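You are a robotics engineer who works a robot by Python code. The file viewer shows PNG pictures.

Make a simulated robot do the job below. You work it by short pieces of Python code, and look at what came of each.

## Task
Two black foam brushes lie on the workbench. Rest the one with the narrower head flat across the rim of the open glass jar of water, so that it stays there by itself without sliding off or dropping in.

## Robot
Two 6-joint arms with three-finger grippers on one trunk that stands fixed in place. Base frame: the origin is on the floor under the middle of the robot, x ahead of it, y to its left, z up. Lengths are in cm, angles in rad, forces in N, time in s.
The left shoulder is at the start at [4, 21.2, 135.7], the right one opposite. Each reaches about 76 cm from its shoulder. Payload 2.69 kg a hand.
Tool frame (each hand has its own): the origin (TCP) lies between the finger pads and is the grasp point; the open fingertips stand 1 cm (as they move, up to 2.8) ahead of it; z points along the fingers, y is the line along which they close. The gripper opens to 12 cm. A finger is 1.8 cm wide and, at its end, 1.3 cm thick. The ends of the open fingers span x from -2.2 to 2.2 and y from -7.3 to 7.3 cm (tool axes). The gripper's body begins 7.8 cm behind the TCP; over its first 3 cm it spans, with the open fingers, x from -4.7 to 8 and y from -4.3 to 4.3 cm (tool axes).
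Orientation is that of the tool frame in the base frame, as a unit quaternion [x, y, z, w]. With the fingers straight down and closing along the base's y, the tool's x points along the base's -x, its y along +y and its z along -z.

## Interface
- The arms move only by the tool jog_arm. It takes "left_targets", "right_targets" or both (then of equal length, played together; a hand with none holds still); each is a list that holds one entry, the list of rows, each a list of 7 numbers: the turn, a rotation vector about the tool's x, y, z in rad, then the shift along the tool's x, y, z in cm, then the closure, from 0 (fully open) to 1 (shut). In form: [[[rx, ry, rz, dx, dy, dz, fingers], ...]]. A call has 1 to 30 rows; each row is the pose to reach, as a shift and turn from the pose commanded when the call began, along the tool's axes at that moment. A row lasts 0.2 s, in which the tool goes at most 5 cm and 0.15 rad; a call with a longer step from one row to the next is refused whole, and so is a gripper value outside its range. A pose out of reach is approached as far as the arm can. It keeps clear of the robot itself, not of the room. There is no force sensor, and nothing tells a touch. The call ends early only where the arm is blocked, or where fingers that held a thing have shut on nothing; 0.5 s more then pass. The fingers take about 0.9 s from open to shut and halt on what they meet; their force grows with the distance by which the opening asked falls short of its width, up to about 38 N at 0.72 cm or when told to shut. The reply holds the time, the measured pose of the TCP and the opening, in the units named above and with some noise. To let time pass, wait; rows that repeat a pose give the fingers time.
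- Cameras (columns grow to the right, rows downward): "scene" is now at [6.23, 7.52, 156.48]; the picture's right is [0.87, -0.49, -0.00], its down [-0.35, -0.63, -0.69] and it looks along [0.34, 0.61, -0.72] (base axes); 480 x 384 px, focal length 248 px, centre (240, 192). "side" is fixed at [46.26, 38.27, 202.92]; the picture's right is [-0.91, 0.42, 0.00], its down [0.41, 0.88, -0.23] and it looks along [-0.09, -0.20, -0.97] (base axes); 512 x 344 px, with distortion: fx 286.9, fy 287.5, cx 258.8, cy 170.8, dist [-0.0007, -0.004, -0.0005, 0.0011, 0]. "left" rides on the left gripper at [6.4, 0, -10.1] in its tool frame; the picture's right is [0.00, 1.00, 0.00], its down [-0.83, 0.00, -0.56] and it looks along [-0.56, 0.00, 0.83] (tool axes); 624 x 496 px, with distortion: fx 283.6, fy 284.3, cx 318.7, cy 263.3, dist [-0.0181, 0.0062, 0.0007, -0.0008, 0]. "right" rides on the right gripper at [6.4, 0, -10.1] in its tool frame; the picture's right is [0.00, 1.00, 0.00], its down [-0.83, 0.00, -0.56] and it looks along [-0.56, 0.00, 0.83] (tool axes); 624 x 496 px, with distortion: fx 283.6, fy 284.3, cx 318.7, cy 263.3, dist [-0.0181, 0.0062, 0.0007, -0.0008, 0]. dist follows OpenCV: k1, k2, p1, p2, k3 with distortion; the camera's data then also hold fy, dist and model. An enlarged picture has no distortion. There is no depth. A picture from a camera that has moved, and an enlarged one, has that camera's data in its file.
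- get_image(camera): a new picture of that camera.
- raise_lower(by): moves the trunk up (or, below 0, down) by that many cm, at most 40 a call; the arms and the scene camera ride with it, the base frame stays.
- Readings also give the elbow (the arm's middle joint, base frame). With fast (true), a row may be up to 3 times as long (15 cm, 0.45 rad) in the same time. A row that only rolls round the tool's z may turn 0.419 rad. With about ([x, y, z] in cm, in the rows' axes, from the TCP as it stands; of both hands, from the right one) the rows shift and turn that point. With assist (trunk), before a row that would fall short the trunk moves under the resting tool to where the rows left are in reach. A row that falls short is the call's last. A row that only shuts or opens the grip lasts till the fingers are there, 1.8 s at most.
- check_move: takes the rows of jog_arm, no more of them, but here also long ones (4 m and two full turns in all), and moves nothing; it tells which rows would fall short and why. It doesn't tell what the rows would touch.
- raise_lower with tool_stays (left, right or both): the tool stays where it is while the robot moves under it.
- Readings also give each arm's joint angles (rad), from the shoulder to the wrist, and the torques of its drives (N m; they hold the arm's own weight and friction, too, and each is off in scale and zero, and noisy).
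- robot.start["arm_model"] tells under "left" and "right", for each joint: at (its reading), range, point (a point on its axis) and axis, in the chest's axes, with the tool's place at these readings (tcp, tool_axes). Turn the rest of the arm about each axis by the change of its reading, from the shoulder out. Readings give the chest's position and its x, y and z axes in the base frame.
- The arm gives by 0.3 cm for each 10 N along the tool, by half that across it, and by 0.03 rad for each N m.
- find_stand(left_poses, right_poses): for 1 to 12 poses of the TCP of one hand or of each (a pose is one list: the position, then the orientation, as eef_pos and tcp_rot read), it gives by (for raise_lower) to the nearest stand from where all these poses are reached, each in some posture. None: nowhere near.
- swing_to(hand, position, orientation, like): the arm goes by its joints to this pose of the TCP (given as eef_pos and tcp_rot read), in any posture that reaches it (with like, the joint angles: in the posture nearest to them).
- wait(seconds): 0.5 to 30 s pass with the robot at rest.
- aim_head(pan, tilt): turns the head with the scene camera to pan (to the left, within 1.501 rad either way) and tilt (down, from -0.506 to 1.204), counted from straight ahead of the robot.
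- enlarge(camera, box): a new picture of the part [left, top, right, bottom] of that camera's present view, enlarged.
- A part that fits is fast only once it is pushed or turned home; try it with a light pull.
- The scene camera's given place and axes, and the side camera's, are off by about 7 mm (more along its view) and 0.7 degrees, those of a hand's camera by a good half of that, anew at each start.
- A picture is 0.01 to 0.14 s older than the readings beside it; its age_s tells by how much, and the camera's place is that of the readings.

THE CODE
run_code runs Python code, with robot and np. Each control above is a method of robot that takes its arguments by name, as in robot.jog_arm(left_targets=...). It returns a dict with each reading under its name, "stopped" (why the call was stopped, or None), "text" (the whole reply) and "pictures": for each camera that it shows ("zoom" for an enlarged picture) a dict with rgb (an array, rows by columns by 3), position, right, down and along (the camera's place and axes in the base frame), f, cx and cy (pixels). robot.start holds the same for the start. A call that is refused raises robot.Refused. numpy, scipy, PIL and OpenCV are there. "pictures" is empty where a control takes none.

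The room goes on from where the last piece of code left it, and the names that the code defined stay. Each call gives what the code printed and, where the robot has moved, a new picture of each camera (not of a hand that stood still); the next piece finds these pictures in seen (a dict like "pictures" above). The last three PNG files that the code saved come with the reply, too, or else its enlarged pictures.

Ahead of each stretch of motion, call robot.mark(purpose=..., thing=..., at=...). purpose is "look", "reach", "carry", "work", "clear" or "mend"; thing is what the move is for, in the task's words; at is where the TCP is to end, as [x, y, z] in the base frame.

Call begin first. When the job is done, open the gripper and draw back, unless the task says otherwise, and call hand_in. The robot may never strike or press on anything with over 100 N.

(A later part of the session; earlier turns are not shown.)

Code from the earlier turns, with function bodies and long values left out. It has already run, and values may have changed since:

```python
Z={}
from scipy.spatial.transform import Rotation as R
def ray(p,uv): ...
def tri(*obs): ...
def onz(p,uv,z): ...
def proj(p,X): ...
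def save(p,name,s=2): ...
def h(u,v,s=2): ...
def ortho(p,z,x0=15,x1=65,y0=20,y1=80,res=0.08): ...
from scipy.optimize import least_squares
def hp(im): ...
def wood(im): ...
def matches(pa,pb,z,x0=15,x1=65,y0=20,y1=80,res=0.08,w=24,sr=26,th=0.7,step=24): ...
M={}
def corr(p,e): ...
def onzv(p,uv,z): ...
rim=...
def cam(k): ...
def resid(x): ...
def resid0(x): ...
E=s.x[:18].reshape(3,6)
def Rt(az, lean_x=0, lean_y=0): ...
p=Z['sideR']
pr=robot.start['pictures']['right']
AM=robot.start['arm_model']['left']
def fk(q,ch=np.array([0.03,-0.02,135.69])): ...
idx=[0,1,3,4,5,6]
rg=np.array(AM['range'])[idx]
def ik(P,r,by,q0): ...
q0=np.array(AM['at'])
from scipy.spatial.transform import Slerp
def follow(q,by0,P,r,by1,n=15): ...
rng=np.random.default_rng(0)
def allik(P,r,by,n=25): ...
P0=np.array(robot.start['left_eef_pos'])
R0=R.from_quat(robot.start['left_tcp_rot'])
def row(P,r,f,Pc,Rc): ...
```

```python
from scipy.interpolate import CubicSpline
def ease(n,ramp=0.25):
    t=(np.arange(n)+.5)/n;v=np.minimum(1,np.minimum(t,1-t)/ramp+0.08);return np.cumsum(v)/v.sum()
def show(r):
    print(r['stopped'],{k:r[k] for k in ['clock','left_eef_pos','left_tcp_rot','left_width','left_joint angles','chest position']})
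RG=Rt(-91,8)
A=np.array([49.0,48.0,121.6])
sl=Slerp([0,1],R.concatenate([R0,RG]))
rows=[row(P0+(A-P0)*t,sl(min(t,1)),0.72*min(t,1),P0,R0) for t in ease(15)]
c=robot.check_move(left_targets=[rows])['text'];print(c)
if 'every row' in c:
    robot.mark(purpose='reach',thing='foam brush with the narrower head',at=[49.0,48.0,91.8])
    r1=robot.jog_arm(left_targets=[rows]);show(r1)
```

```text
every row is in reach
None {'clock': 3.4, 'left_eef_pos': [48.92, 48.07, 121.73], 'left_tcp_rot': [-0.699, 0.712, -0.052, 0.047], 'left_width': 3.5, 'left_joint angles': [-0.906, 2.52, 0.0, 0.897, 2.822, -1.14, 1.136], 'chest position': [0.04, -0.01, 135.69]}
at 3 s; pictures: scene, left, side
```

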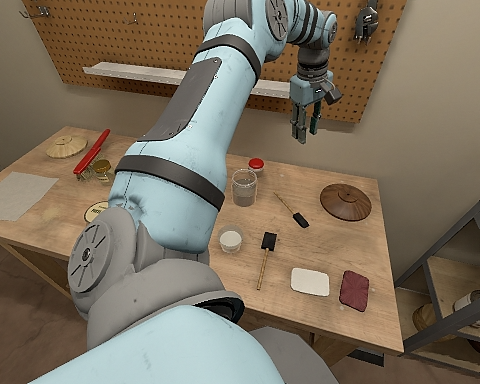

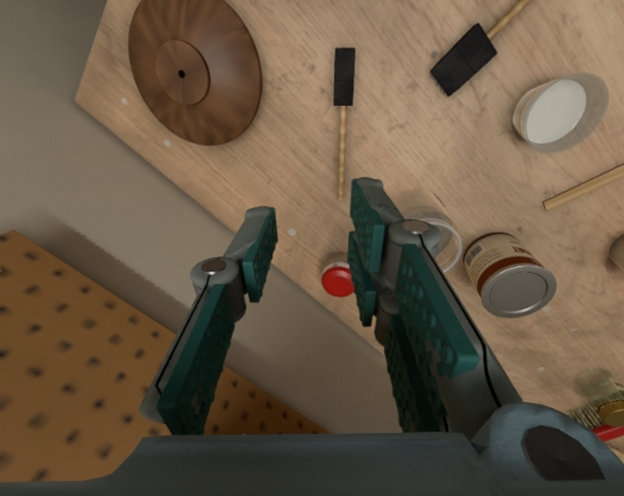

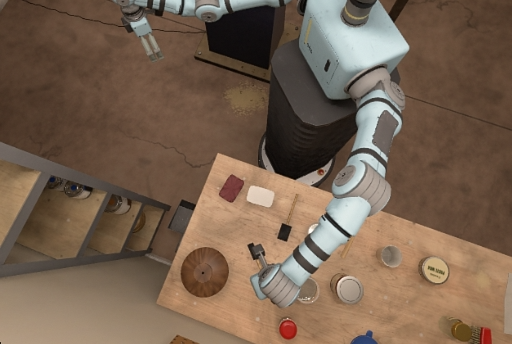

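```python
seen1=dict(seen)
Z['leftB']=robot.enlarge(camera='left',box=[230,0,560,262])['pictures']['zoom']
Z['leftB2']=robot.enlarge(camera='left',box=[220,150,480,340])['pictures']['zoom']
Z['sceneB']=robot.enlarge(camera='scene',box=[225,160,315,232])['pictures']['zoom']
Z['sceneBf']=robot.enlarge(camera='scene',box=[270,85,350,149])['pictures']['zoom']
for k in ['leftB2','sceneB','sceneBf']: save(Z[k],k+'.png')
```

```text
at 3 s; pictures: leftB2.png, sceneB.png, sceneBf.png
```

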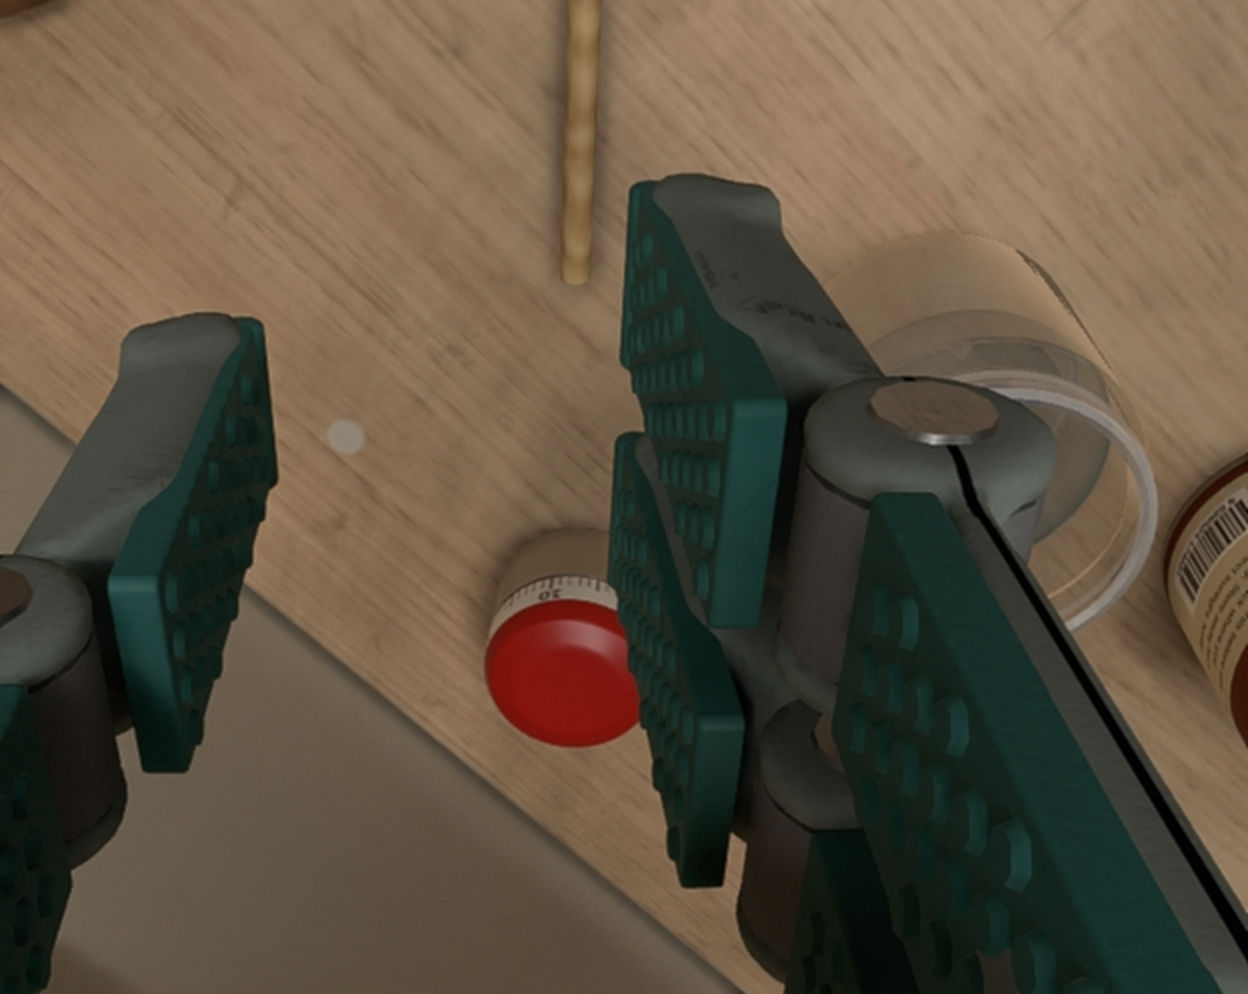

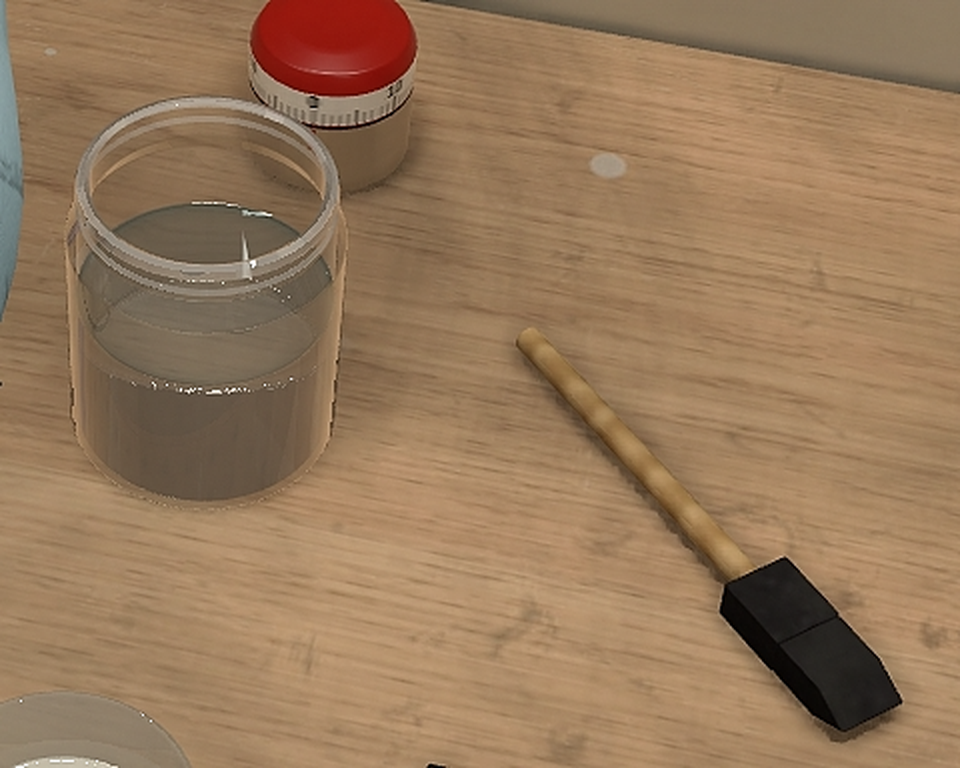

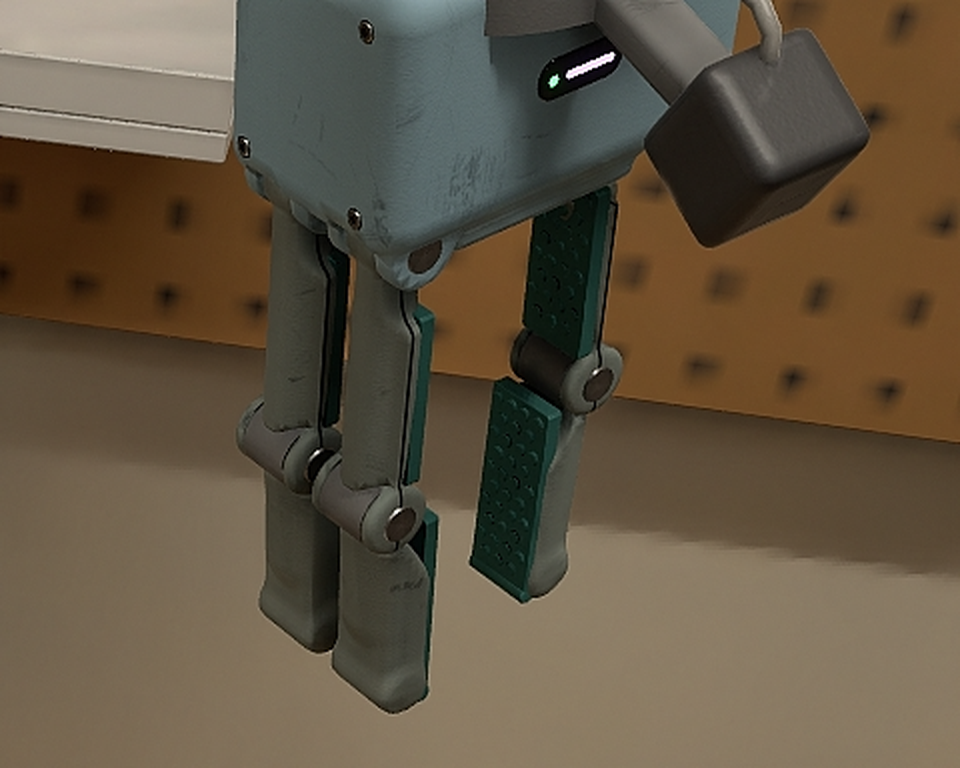

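```python
view={k:('side' if cam(k)==0 else 'sc0' if cam(k)==1 else 'l0') for k in Z}
view.update(leftB='l1',leftB2='l1',sceneB='sc1',sceneBf='sc1')
def cz_(k): return corr(Z[k],E[cam(k)])
for a,b in [('side','leftB'),('scene','leftB'),('left4','leftB'),('sceneB','leftB'),('side','sceneB')]:
    M[a,b]=matches(cz_(a),cz_(b),88.9)
    print(a,b,len(M[a,b]),np.median([m[3] for m in M[a,b]],0),np.std([m[3] for m in M[a,b]],0))
rim['sceneB']=[h(*x) for x in [(84,185),(100,143),(140,112),(205,101),(270,115),(315,147),(334,190),(315,237),(100,228),(150,261),(210,272),(245,270)]]
rim['leftB2']=[h(*x) for x in [(1030,392),(1085,410),(1130,448),(1148,510),(1128,572),(1080,620)]]
def pv(p,X):
    X=X-p['position'];a=X@p['along'];return np.stack([X@p['right']/a*p['f']+p['cx'],X@p['down']/a*p['f']+p['cy']],1)
def bundle(extra=None):
    global E,EV,zt,JAR,vs
    vs=sorted(set(view.values())-{'side'})
    sig=np.array([[.4,.4,.7,.007,.007,.007]]*2+[[.25,.25,.35,.004,.004,.004]])
    sv=np.array([[.04,.04,.04,.002,.002,.002] if v[0]=='l' else [.03,.03,.03,.0005,.0005,.0005] for v in vs])
    MM={k:(np.array([m[0] for m in ms]),np.array([m[1] for m in ms])) for k,ms in M.items() if len(ms)}
    used=set(k for ab in MM for k in ab)|set(rim)
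    def res(x,sc):
        E=x[:18].reshape(3,6);zt=x[18];cx,cy,cz,r=x[19:23];EV=x[23:].reshape(-1,6)
        o=[(E/sig).ravel(),(EV/sv).ravel()]
        cc={k:corr(Z[k],E[cam(k)]+(EV[vs.index(view[k])] if view[k] in vs else 0)) for k in used}
        for (a,b),(ua,ub) in MM.items():
            d=(pv(cc[b],onzv(cc[a],ua,zt))-ub).ravel()/cc[b]['f']/sc
            o.append(np.sign(d)*np.sqrt(np.log1p(d*d)))
        for k,uv in rim.items():
            P=onzv(cc[k],uv,cz);o.append((np.hypot(P[:,0]-cx,P[:,1]-cy)-r)/0.06)
        if extra: o.append(extra(E))
        return np.concatenate(o)
    x=np.r_[E.ravel(),88.9,37.6,60.4,99.7,4,np.zeros(6*len(vs))]
    for sc in [0.01,0.001]:
        s=least_squares(res,x,args=(sc,),x_scale='jac');x=s.x
    E=x[:18].reshape(3,6);zt=x[18];JAR=x[19:23];EV=x[23:].reshape(-1,6)
    print(E,vs,EV,'table',zt,'jar',JAR,s.cost,np.sqrt(np.diag(np.linalg.inv(s.jac.T@s.jac)))[18:23],sep='\n')
def cz_(k): return corr(Z[k],E[cam(k)]+(EV[vs.index(view[k])] if view.get(k) in vs else 0))
bundle()
def brush():
    S,C,L=[cz_(k) for k in ['side2','sceneB','left2']]
    print('handle end',tri((S,h(390,537)),(C,h(525,335))))
    print('head back corner -x',tri((S,h(279,194)),(L,h(507,466)),(C,h(726,583))))
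    print('head back corner +x',tri((S,h(222,220)),(L,h(489,596)),(C,h(787,557))))
    print('tip -x',tri((S,h(215,44)),(L,h(106,449)),(C,h(841,731))))
    print('tip +x',tri((S,h(159,69)),(L,h(98,570)),(C,h(902,701))))
brush()
P1=np.array(r1['left_eef_pos']);R1=R.from_quat(r1['left_tcp_rot'])
for n,a,b in [('thumb tip',(262,321),(523,601)),('thumb tip2',(277,484),(470,564)),('thumb pad top',(158,577),(547,420))]:
    X,e=tri((cz_('leftB2'),h(*a)),(cz_('sceneBf'),h(*b)));print(n,R1.inv().apply(X-P1),e)
```

```text
side leftB 105 [ 0.661 -0.213  0.   ] [0.024 0.027 0.   ]
scene leftB 62 [ 0.643 -0.232  0.   ] [0.018 0.017 0.   ]
left4 leftB 82 [ 0.652 -0.216  0.   ] [0.019 0.02  0.   ]
sceneB leftB 60 [ 0.629 -0.174  0.   ] [0.031 0.038 0.   ]
side sceneB 69 [-0.007 -0.024  0.   ] [0.138 0.135 0.   ]
[[-0.255 -0.134  0.372  0.001  0.009 -0.002]
 [-0.023  0.206 -0.196  0.001  0.004  0.   ]
 [ 0.152  0.358  0.232  0.004  0.006  0.004]]
['l0', 'l1', 'sc0', 'sc1']
[[-0.001  0.004  0.002  0.001  0.001 -0.   ]
 [ 0.005  0.005  0.001 -0.     0.001  0.001]
 [ 0.009  0.003  0.026 -0.     0.     0.   ]
 [-0.009 -0.002 -0.026  0.    -0.    -0.   ]]
table
88.3727295503785
jar
[38.028 60.748 99.298  4.005]
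191.0278324836194
[0.411 0.079 0.103 0.36  0.027]
handle end (array([49.741, 58.096, 88.843]), [0.01, 0.01])
head back corner -x (array([48.339, 45.041, 89.814]), [0.02, 0.02, 0.03])
head back corner +x (array([50.734, 44.991, 89.831]), [0.04, 0.05, 0.07])
tip -x (array([48.253, 38.95 , 89.257]), [0.02, 0.05, 0.04])
tip +x (array([50.613, 38.916, 89.227]), [0.0, 0.01, 0.01])
thumb tip [ 0.98  -1.701  2.342] [0.01, 0.01]
thumb tip2 [-0.873 -1.727  2.433] [0.02, 0.02]
thumb pad top [ 0.901 -1.877 -2.155] [0.03, 0.03]
at 3 s; pictures: none, as the robot has not moved
```

```python
robot.mark(purpose='reach',thing='foam brush with the narrower head',at=[49.6,48.1,91.3])
r2=robot.raise_lower(by=-25);show(r2)
Z['leftC']=robot.enlarge(camera='left',box=[130,0,530,318])['pictures']['zoom']
Z['leftC2']=robot.enlarge(camera='left',box=[240,90,440,250])['pictures']['zoom']
Z['sceneC']=robot.enlarge(camera='scene',box=[205,95,345,207])['pictures']['zoom']
view.update(leftC='l2',leftC2='l2',sceneC='sc2')
for k in ['leftC','leftC2','sceneC']: save(Z[k],k+'.png')
```

```text
None {'clock': 6.8, 'left_eef_pos': [49.0, 47.89, 96.79], 'left_tcp_rot': [-0.699, 0.712, -0.051, 0.05], 'left_width': 3.5, 'left_joint angles': [-0.894, 2.52, 0.0, 0.915, 2.81, -1.126, 1.148], 'chest position': [0.04, 0.04, 110.77]}
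at 7 s; pictures: scene, right, left, side, leftC.png, leftC2.png, sceneC.png
```

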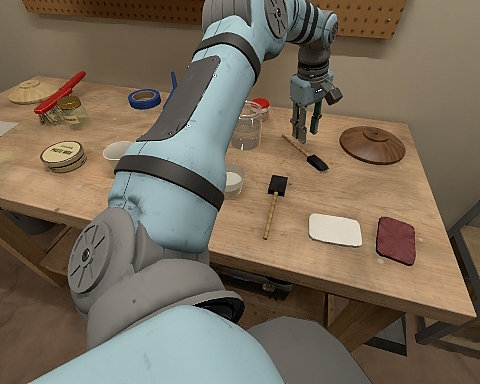

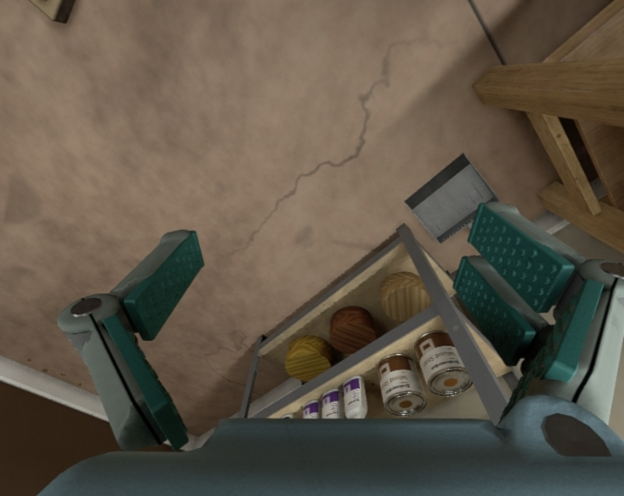

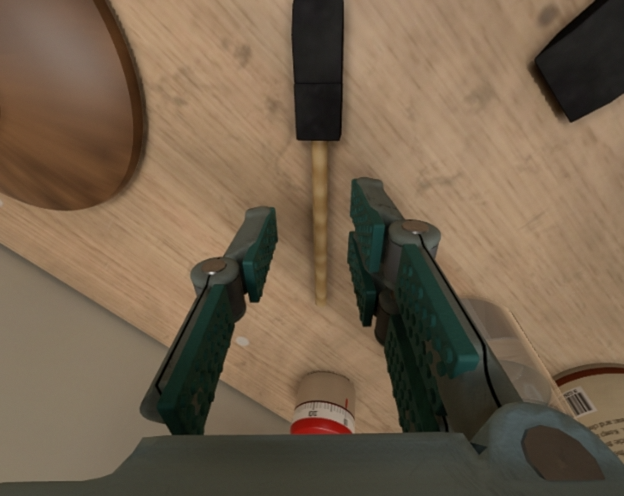

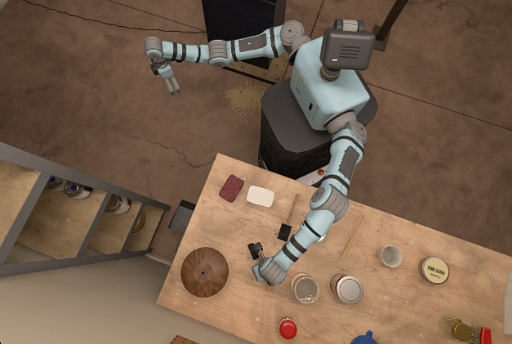

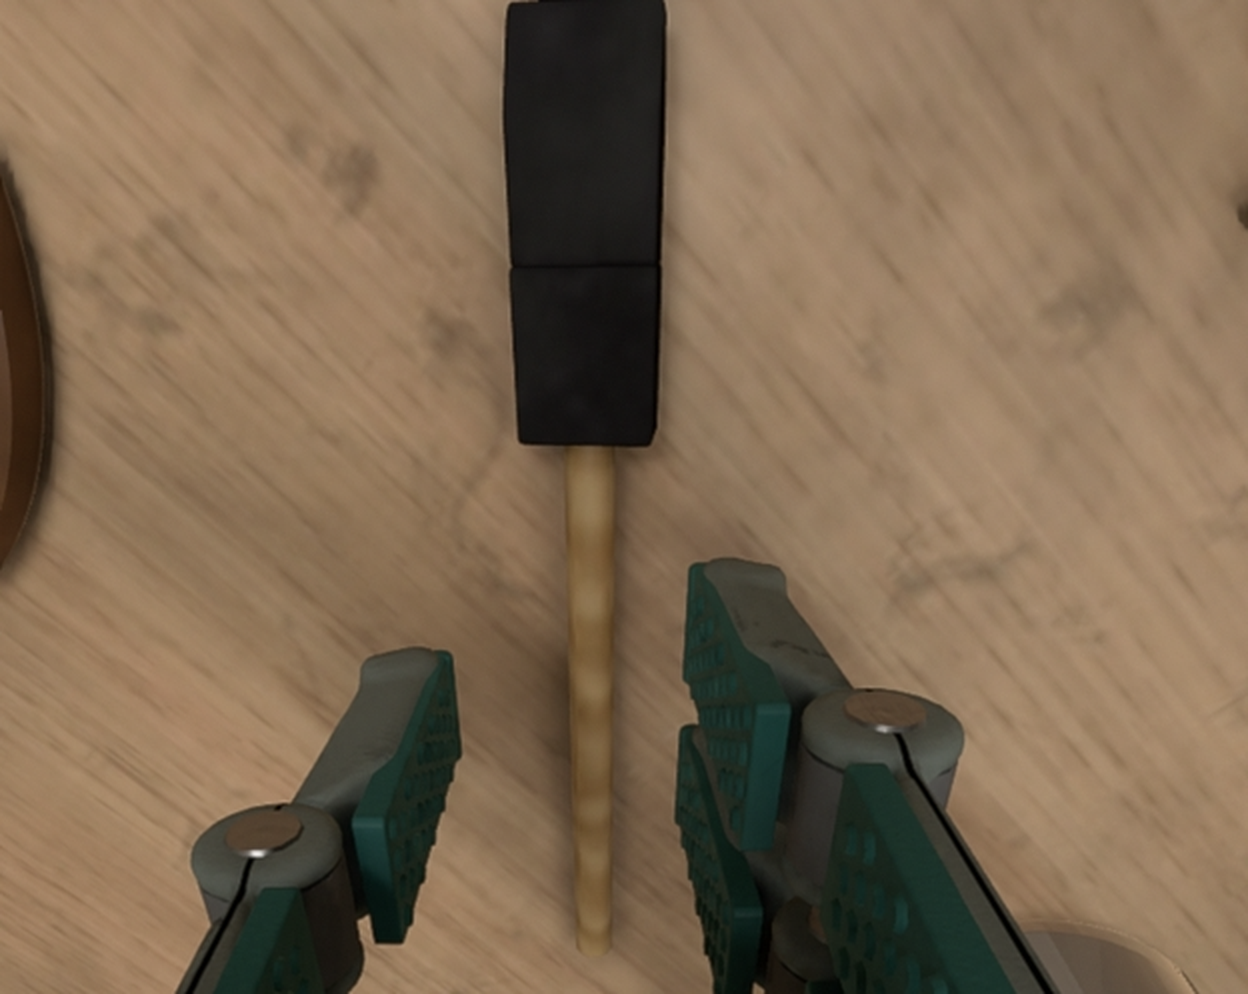

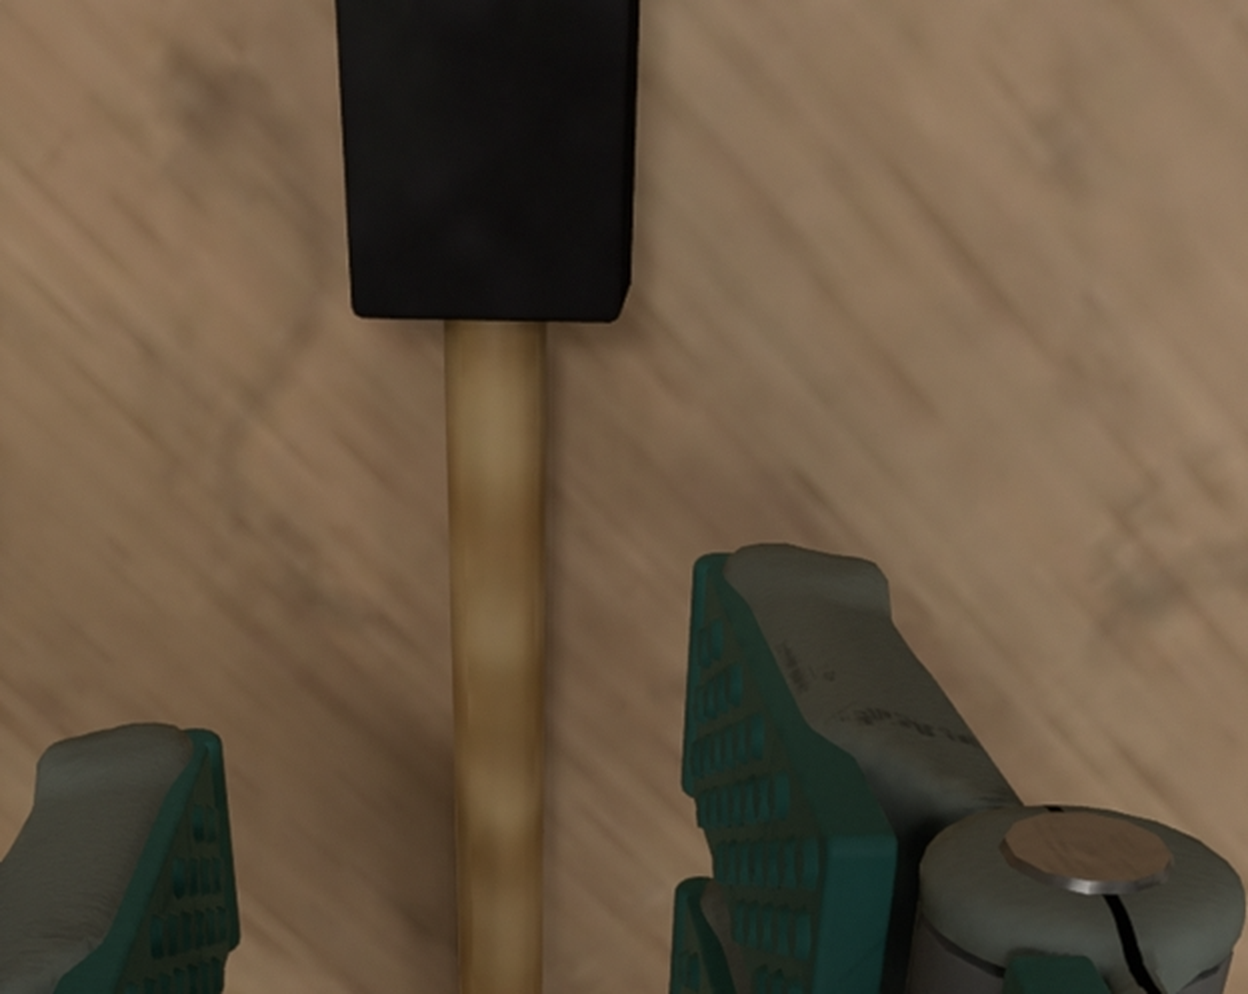

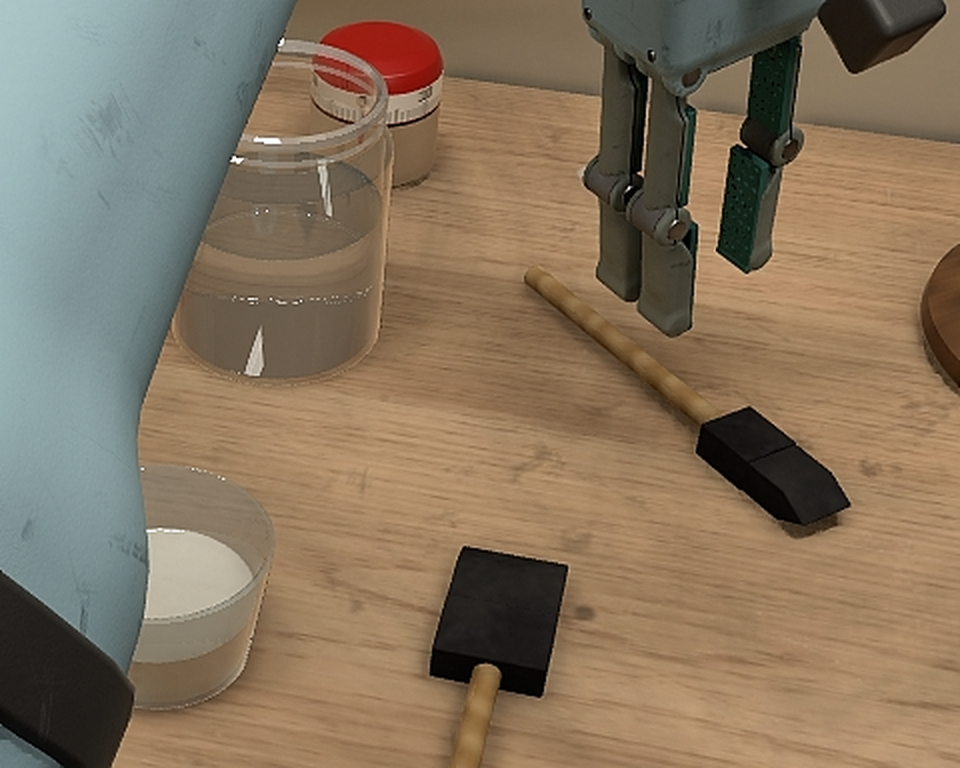

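```python
for a,b in [('leftC','leftB'),('leftC','left4'),('leftC','sceneC'),('leftC','side'),('sceneC','scene'),('sceneC','leftB')]:
    M[a,b]=matches(cz_(a),cz_(b),zt,step=20 if a=='leftC' else 28)
    if len(M[a,b]): print(a,b,len(M[a,b]),np.median([m[3] for m in M[a,b]],0),np.std([m[3] for m in M[a,b]],0))
rim['sceneC']=[h(*x) for x in [(290,46),(330,52),(365,69),(382,95),(368,121),(330,138),(290,143),(255,140)]]
bundle();brush()
P2=np.array(r2['left_eef_pos']);R2=R.from_quat(r2['left_tcp_rot'])
for n,a,b in [('thumb tip',(262,321),(523,601)),('thumb tip2',(277,484),(470,564)),('thumb pad top',(158,577),(547,420)),('pin',(933,412),(401,524))]:
    X,e=tri((cz_('leftB2'),h(*a)),(cz_('sceneBf'),h(*b)));print(n,R1.inv().apply(X-P1),e)
for n,a,b in [('thumb tip',(452,653),(748,273)),('thumb tip2',(462,757),(717,251)),('pin',(885,711),(679,229))]:
    X,e=tri((cz_('leftC'),h(*a)),(cz_('sceneC'),h(*b)));print(n,X,R2.inv().apply(X-P2),e)
print('end',tri((cz_('leftC'),h(594,945)),(cz_('sceneC'),h(532,274))))
for uv in [(445,330),(547,330),(457,900),(543,900)]: print(onz(cz_('leftC2'),h(*uv),zt+.66))
```

```text
leftC leftB 22 [-0.029  0.058  0.   ] [0.006 0.005 0.   ]
leftC left4 22 [-0.02   0.068  0.   ] [0.017 0.009 0.   ]
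leftC sceneC 15 [-0.011  0.073  0.   ] [0.016 0.016 0.   ]
leftC side 22 [-0.015  0.077  0.   ] [0.008 0.007 0.   ]
sceneC scene 32 [0.008 0.012 0.   ] [0.048 0.042 0.   ]
sceneC leftB 41 [0.002 0.002 0.   ] [0.028 0.029 0.   ]
[[-0.23  -0.098  0.364  0.002  0.009 -0.002]
 [ 0.007  0.209 -0.19   0.001  0.004  0.001]
 [ 0.134  0.375  0.245  0.004  0.007  0.004]]
['l0', 'l1', 'l2', 'sc0', 'sc1', 'sc2']
[[-0.001  0.001  0.008  0.001  0.    -0.   ]
 [-0.003 -0.    -0.005  0.001  0.001  0.001]
 [ 0.007  0.009  0.001 -0.     0.     0.   ]
 [ 0.008  0.005  0.021 -0.     0.    -0.   ]
 [-0.011 -0.    -0.027  0.    -0.    -0.   ]
 [ 0.003 -0.004  0.005  0.    -0.     0.   ]]
table
88.36776831137001
jar
[38.045 60.733 99.281  3.992]
211.1019497063251
[0.259 0.06  0.058 0.254 0.011]
handle end (array([49.766, 58.068, 88.838]), [0.01, 0.01])
head back corner -x (array([48.363, 45.015, 89.81 ]), [0.02, 0.02, 0.03])
head back corner +x (array([50.758, 44.965, 89.826]), [0.04, 0.05, 0.07])
tip -x (array([48.276, 38.924, 89.253]), [0.02, 0.05, 0.04])
tip +x (array([50.636, 38.889, 89.223]), [0.0, 0.01, 0.01])
thumb tip [ 0.977 -1.736  2.37 ] [0.02, 0.02]
thumb tip2 [-0.873 -1.76   2.457] [0.03, 0.03]
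thumb pad top [ 0.896 -1.912 -2.131] [0.02, 0.02]
pin [ 2.403  3.094 -2.638] [0.01, 0.01]
thumb tip [50.943 46.948 94.828] [ 0.906 -1.66   2.222] [0.06, 0.06]
thumb tip2 [50.973 48.763 94.797] [-0.91  -1.653  2.251] [0.05, 0.05]
pin [45.436 45.589 99.141] [ 2.366  3.15  -2.829] [0.03, 0.03]
end (array([49.724, 57.947, 88.885]), [0.01, 0.01])
[50.038 45.215 89.028]
[49.048 45.214 89.028]
[50.132 51.405 89.028]
[49.128 51.357 89.028]
at 7 s; pictures: none, as the robot has not moved
```

```python
Pc=np.array([49.0,48.0,96.72]);Rc=RG
G=np.array([49.3,48.0,91.0])
rows=[row(Pc+(G-Pc)*t,RG,0.72+(0.85-0.72)*min(1,1.3*t),Pc,Rc) for t in ease(7,0.4)]
c=robot.check_move(left_targets=[rows])['text'];print(c)
if 'every row' in c:
    robot.mark(purpose='reach',thing='foam brush with the narrower head',at=list(map(float,G)))
    r3=robot.jog_arm(left_targets=[rows]);show(r3);print(r2['left_joint torques'],r3['left_joint torques'])
    Z['leftD']=robot.enlarge(camera='left',box=[130,0,530,318])['pictures']['zoom']
    Z['sceneD']=robot.enlarge(camera='scene',box=[265,115,345,179])['pictures']['zoom']
    view.update(leftD='l3',sceneD='sc2')
    for k in ['leftD','sceneD']: save(Z[k],k+'.png')
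```

```text
every row is in reach
None {'clock': 8.4, 'left_eef_pos': [49.23, 47.97, 91.02], 'left_tcp_rot': [-0.699, 0.712, -0.05, 0.05], 'left_width': 1.83, 'left_joint angles': [-1.016, 2.513, 0.0, 0.941, 2.855, -0.991, 1.124], 'chest position': [0.05, 0.05, 110.77]}
[12.58, 5.05, 0.01, -3.84, 0.17, 0.23, -0.04] [13.24, 3.96, 0.44, -3.23, 0.15, 0.19, -0.02]
at 8 s; pictures: scene, left, side, leftD.png, sceneD.png
```

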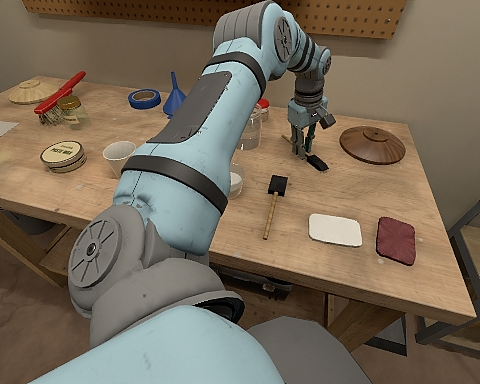

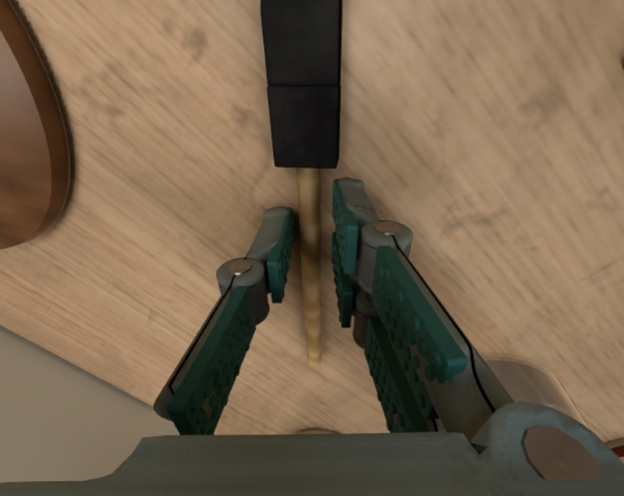

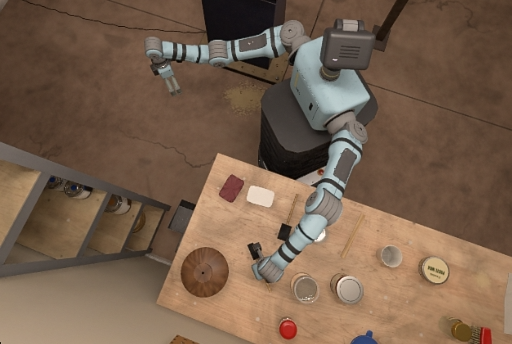

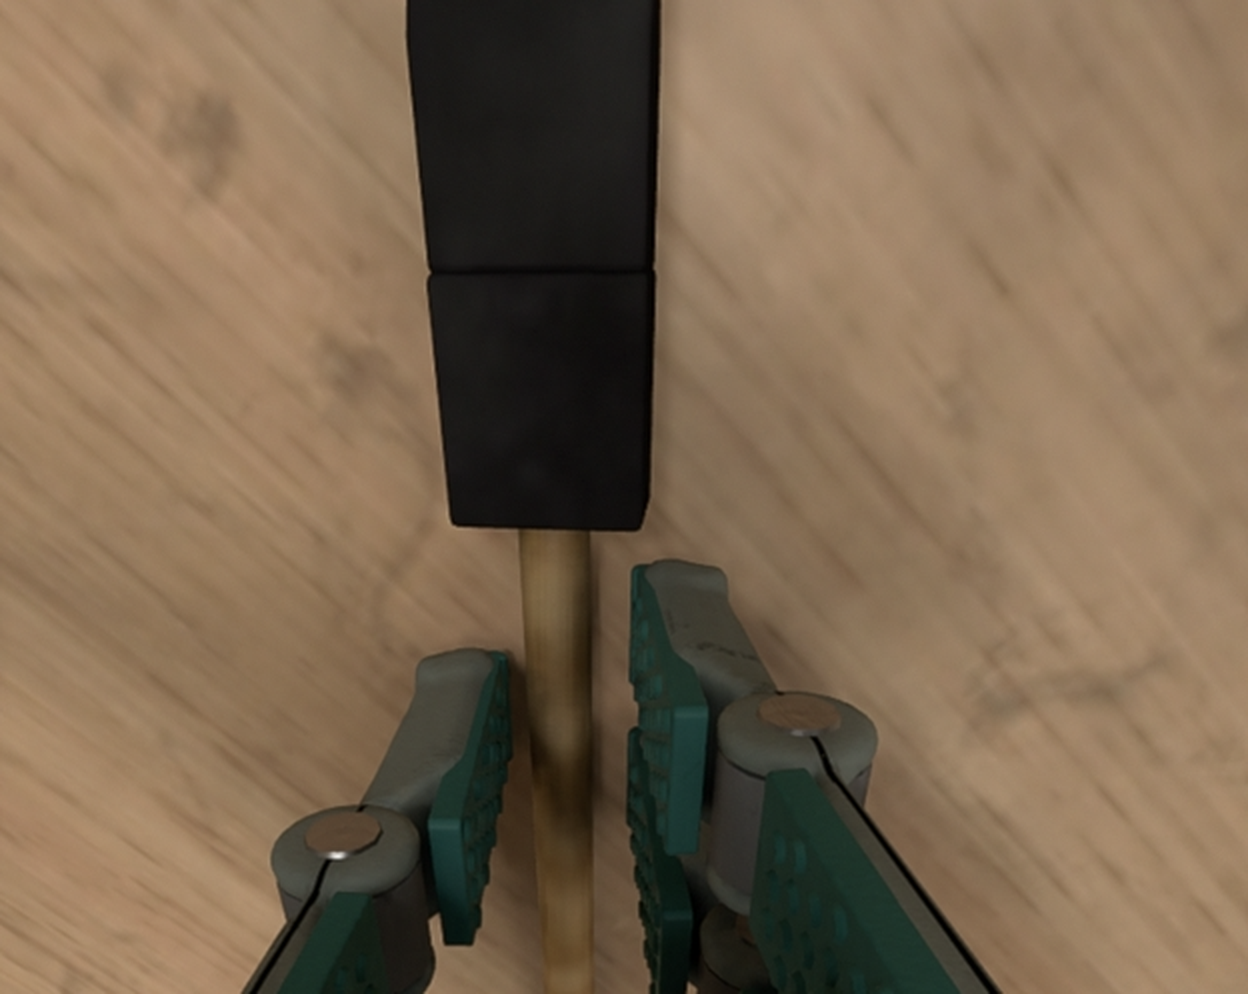

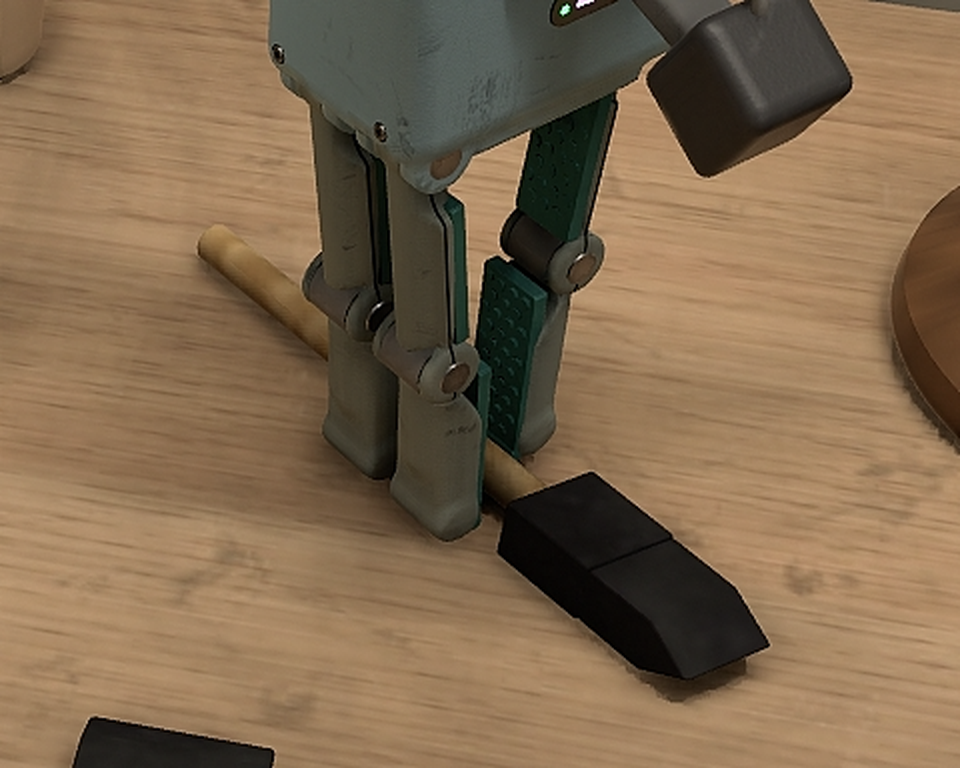

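```python
LD,SD=cz_('leftD'),cz_('sceneD')
print('thumb tip',tri((LD,h(506,653)),(SD,h(516,459))))
print('finger tip',tri((LD,h(633,566)),(SD,h(481,522))))
print('head',tri((LD,h(641,530)),(SD,h(507,503))),tri((LD,h(451,525)),(SD,h(592,472))),zt)
```

```text
thumb tip (array([50.45 , 46.998, 88.922]), [0.05, 0.05])
finger tip (array([48.555, 45.811, 88.579]), [0.0, 0.0])
head (array([48.35 , 44.996, 89.758]), [0.0, 0.0]) (array([50.818, 44.962, 89.733]), [0.0, 0.0]) 88.36776831137001
at 8 s; pictures: none, as the robot has not moved
```

```python
Pc=G.copy();G2=G+np.array([0.15,0,-0.24])
rows=[row(G2,RG,0.85,Pc,RG)]+[row(G2,RG,0.96,Pc,RG)]
c=robot.check_move(left_targets=[rows])['text'];print(c)
if 'every row' in c:
    robot.mark(purpose='reach',thing='foam brush with the narrower head',at=list(map(float,G2)))
    r4=robot.jog_arm(left_targets=[rows]);show(r4);print(r4['left_joint torques']);Pc=G2.copy()
    Z['leftE']=robot.enlarge(camera='left',box=[130,0,530,318])['pictures']['zoom']
    Z['sceneE']=robot.enlarge(camera='scene',box=[265,115,345,179])['pictures']['zoom']
    view.update(leftE='l4',sceneE='sc2')
    for k in ['leftE','sceneE']: save(Z[k],k+'.png')
```

```text
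every row is in reach
None {'clock': 9.3, 'left_eef_pos': [49.33, 48.07, 90.88], 'left_tcp_rot': [-0.699, 0.712, -0.051, 0.05], 'left_width': 1.01, 'left_joint angles': [-1.025, 2.515, 0.0, 0.935, 2.862, -0.99, 1.121], 'chest position': [-0.14, -0.11, 110.83]}
[11.67, 3.21, 0.31, -3.54, -0.02, 0.37, -0.01]
at 9 s; pictures: scene, left, side, leftE.png, sceneE.png
```

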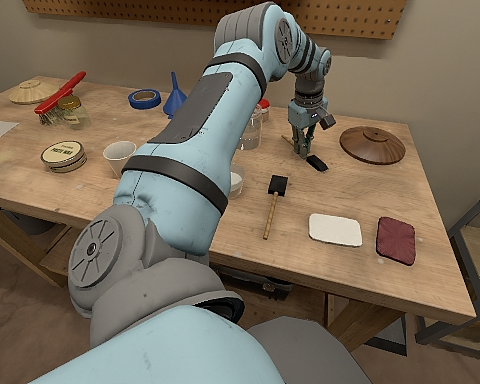

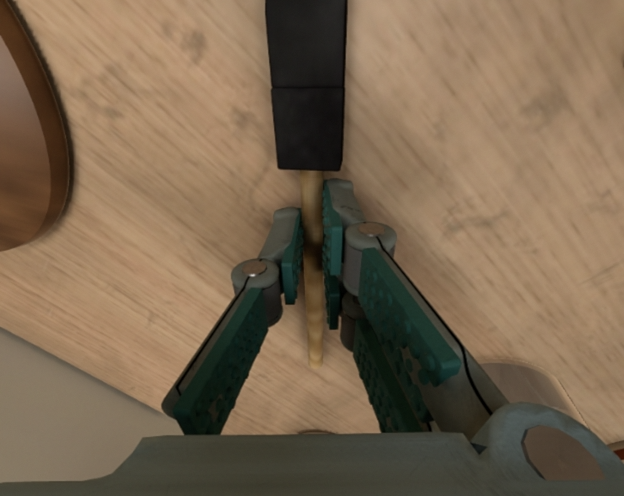

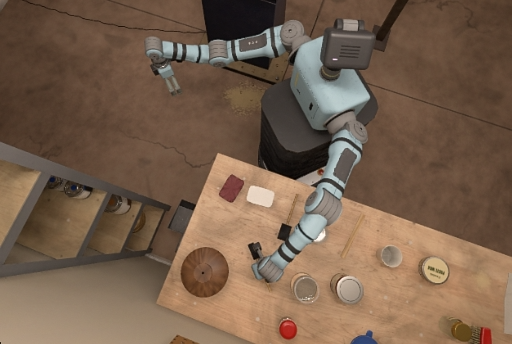

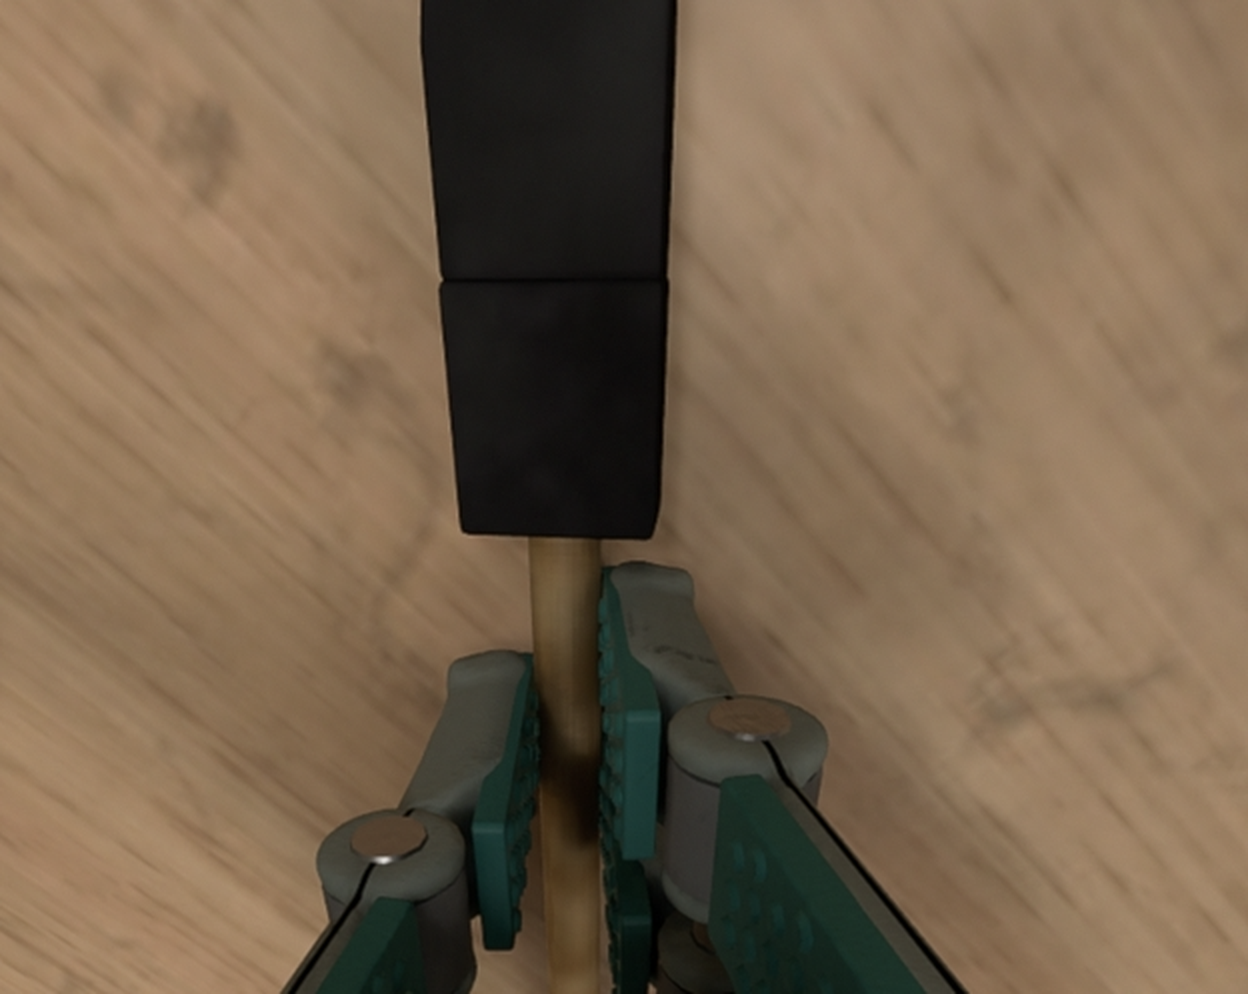

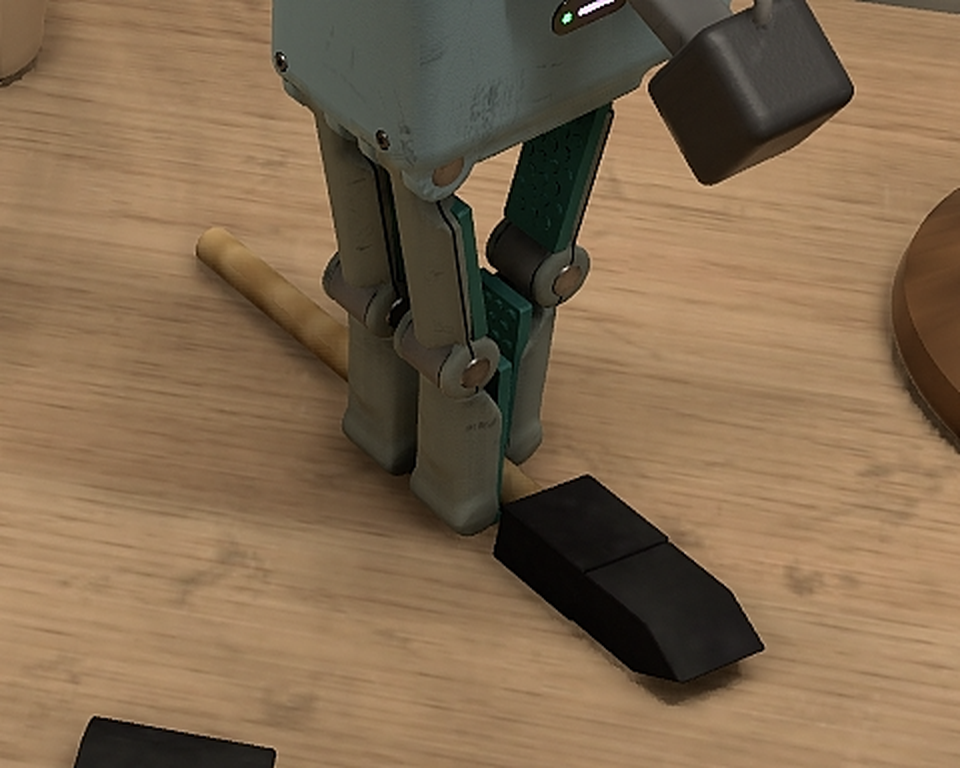

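```python
P4=np.array([49.38,48.03,90.84])
Bt=RG.inv().apply(np.array([49.53,47.9,89.03])-P4);print(Bt)
RJ=Rt(-62,8)
rimtop=JAR[2]+0.2
PJ=np.array([JAR[0],JAR[1],rimtop+0.6])-RJ.apply(Bt);print(PJ)
H=PJ+[0,0,1.5]
from scipy.special import comb
ctrl=np.array([G2,G2+[-0.3,0.3,8],G2+[-1.5,1.8,16.5],H+[3.0,-3.0,2.6],H])
u=np.linspace(0,1,400);B=sum(comb(4,i)*np.outer(u**i*(1-u)**(4-i),ctrl[i]) for i in range(5))
sarc=np.r_[0,np.cumsum(np.linalg.norm(np.diff(B,axis=0),axis=1))];print(sarc[-1]);sarc/=sarc[-1]
sl=Slerp([0,1],R.concatenate([RG,RJ]));rows=[];clear=9
for t in ease(18,0.33):
    P=np.array([np.interp(t,sarc,B[:,i]) for i in range(3)]);w=np.clip((t-0.15)/0.8,0,1);r=sl(w*w*(3-2*w))
    rows.append(row(P,r,0.96,Pc,RG))
    pts=P+r.apply(Bt+np.outer(np.linspace(-10.2,9,30),[1,0,0]))
    d=np.hypot(np.maximum(0,np.hypot(*(pts[:,:2]-JAR[:2]).T)-4.6-1.2),np.maximum(0,pts[:,2]-0.75-rimtop)).min();clear=min(clear,d)
    print(P,round(d,1))
c=robot.check_move(left_targets=[rows])['text'];print(c)
if 'every row' in c and clear>1.2:
    robot.mark(purpose='carry',thing='foam brush with the narrower head, to the rim of the glass jar',at=list(map(float,PJ)))
    r5=robot.jog_arm(left_targets=[rows]);show(r5);Pc=H.copy();Rc=RJ
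    Z['leftF']=robot.enlarge(camera='left',box=[100,0,560,366])['pictures']['zoom']
    Z['sceneF']=robot.enlarge(camera='scene',box=[205,75,295,147])['pictures']['zoom']
    Z['sideF']=robot.enlarge(camera='side',box=[260,255,350,325])['pictures']['zoom']
    view.update(leftF='l5',sceneF='sc2',sideF='side')
    for k in ['leftF','sceneF','sideF']: save(Z[k],k+'.png')
```

```text
[0.127 0.101 1.814]
[ 37.851  60.774 101.891]
26.90510320430283
[49.437 48.014 91.099] 6.2
[49.405 48.046 91.785] 6.2
[49.346 48.112 92.817] 6.1
[49.235 48.237 94.191] 6.0
[49.034 48.467 95.896] 5.7
[48.674 48.882 97.889] 5.0
[48.145 49.488 99.792] 3.9
[ 47.409  50.328 101.529] 2.5
[ 46.447  51.418 102.994] 1.3
[ 45.284  52.725 104.088] 2.0
[ 43.982  54.178 104.763] 2.7
[ 42.609  55.696 105.04 ] 3.0
[ 41.216  57.219 104.965] 2.9
[ 40.058  58.469 104.66 ] 2.6
[ 39.149  59.435 104.264] 2.2
[ 38.486  60.127 103.873] 1.8
[ 38.058  60.566 103.562] 1.5
[ 37.851  60.774 103.391] 1.3
every row is in reach
None {'clock': 13.2, 'left_eef_pos': [37.8, 60.98, 103.35], 'left_tcp_rot': [0.854, -0.515, 0.036, -0.061], 'left_width': 1.01, 'left_joint angles': [-0.586, 2.224, 0.0, 0.792, 2.433, -1.389, 1.464], 'chest position': [-0.0, -0.01, 110.84]}
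at 13 s; pictures: scene, left, side, leftF.png, sceneF.png, sideF.png
```

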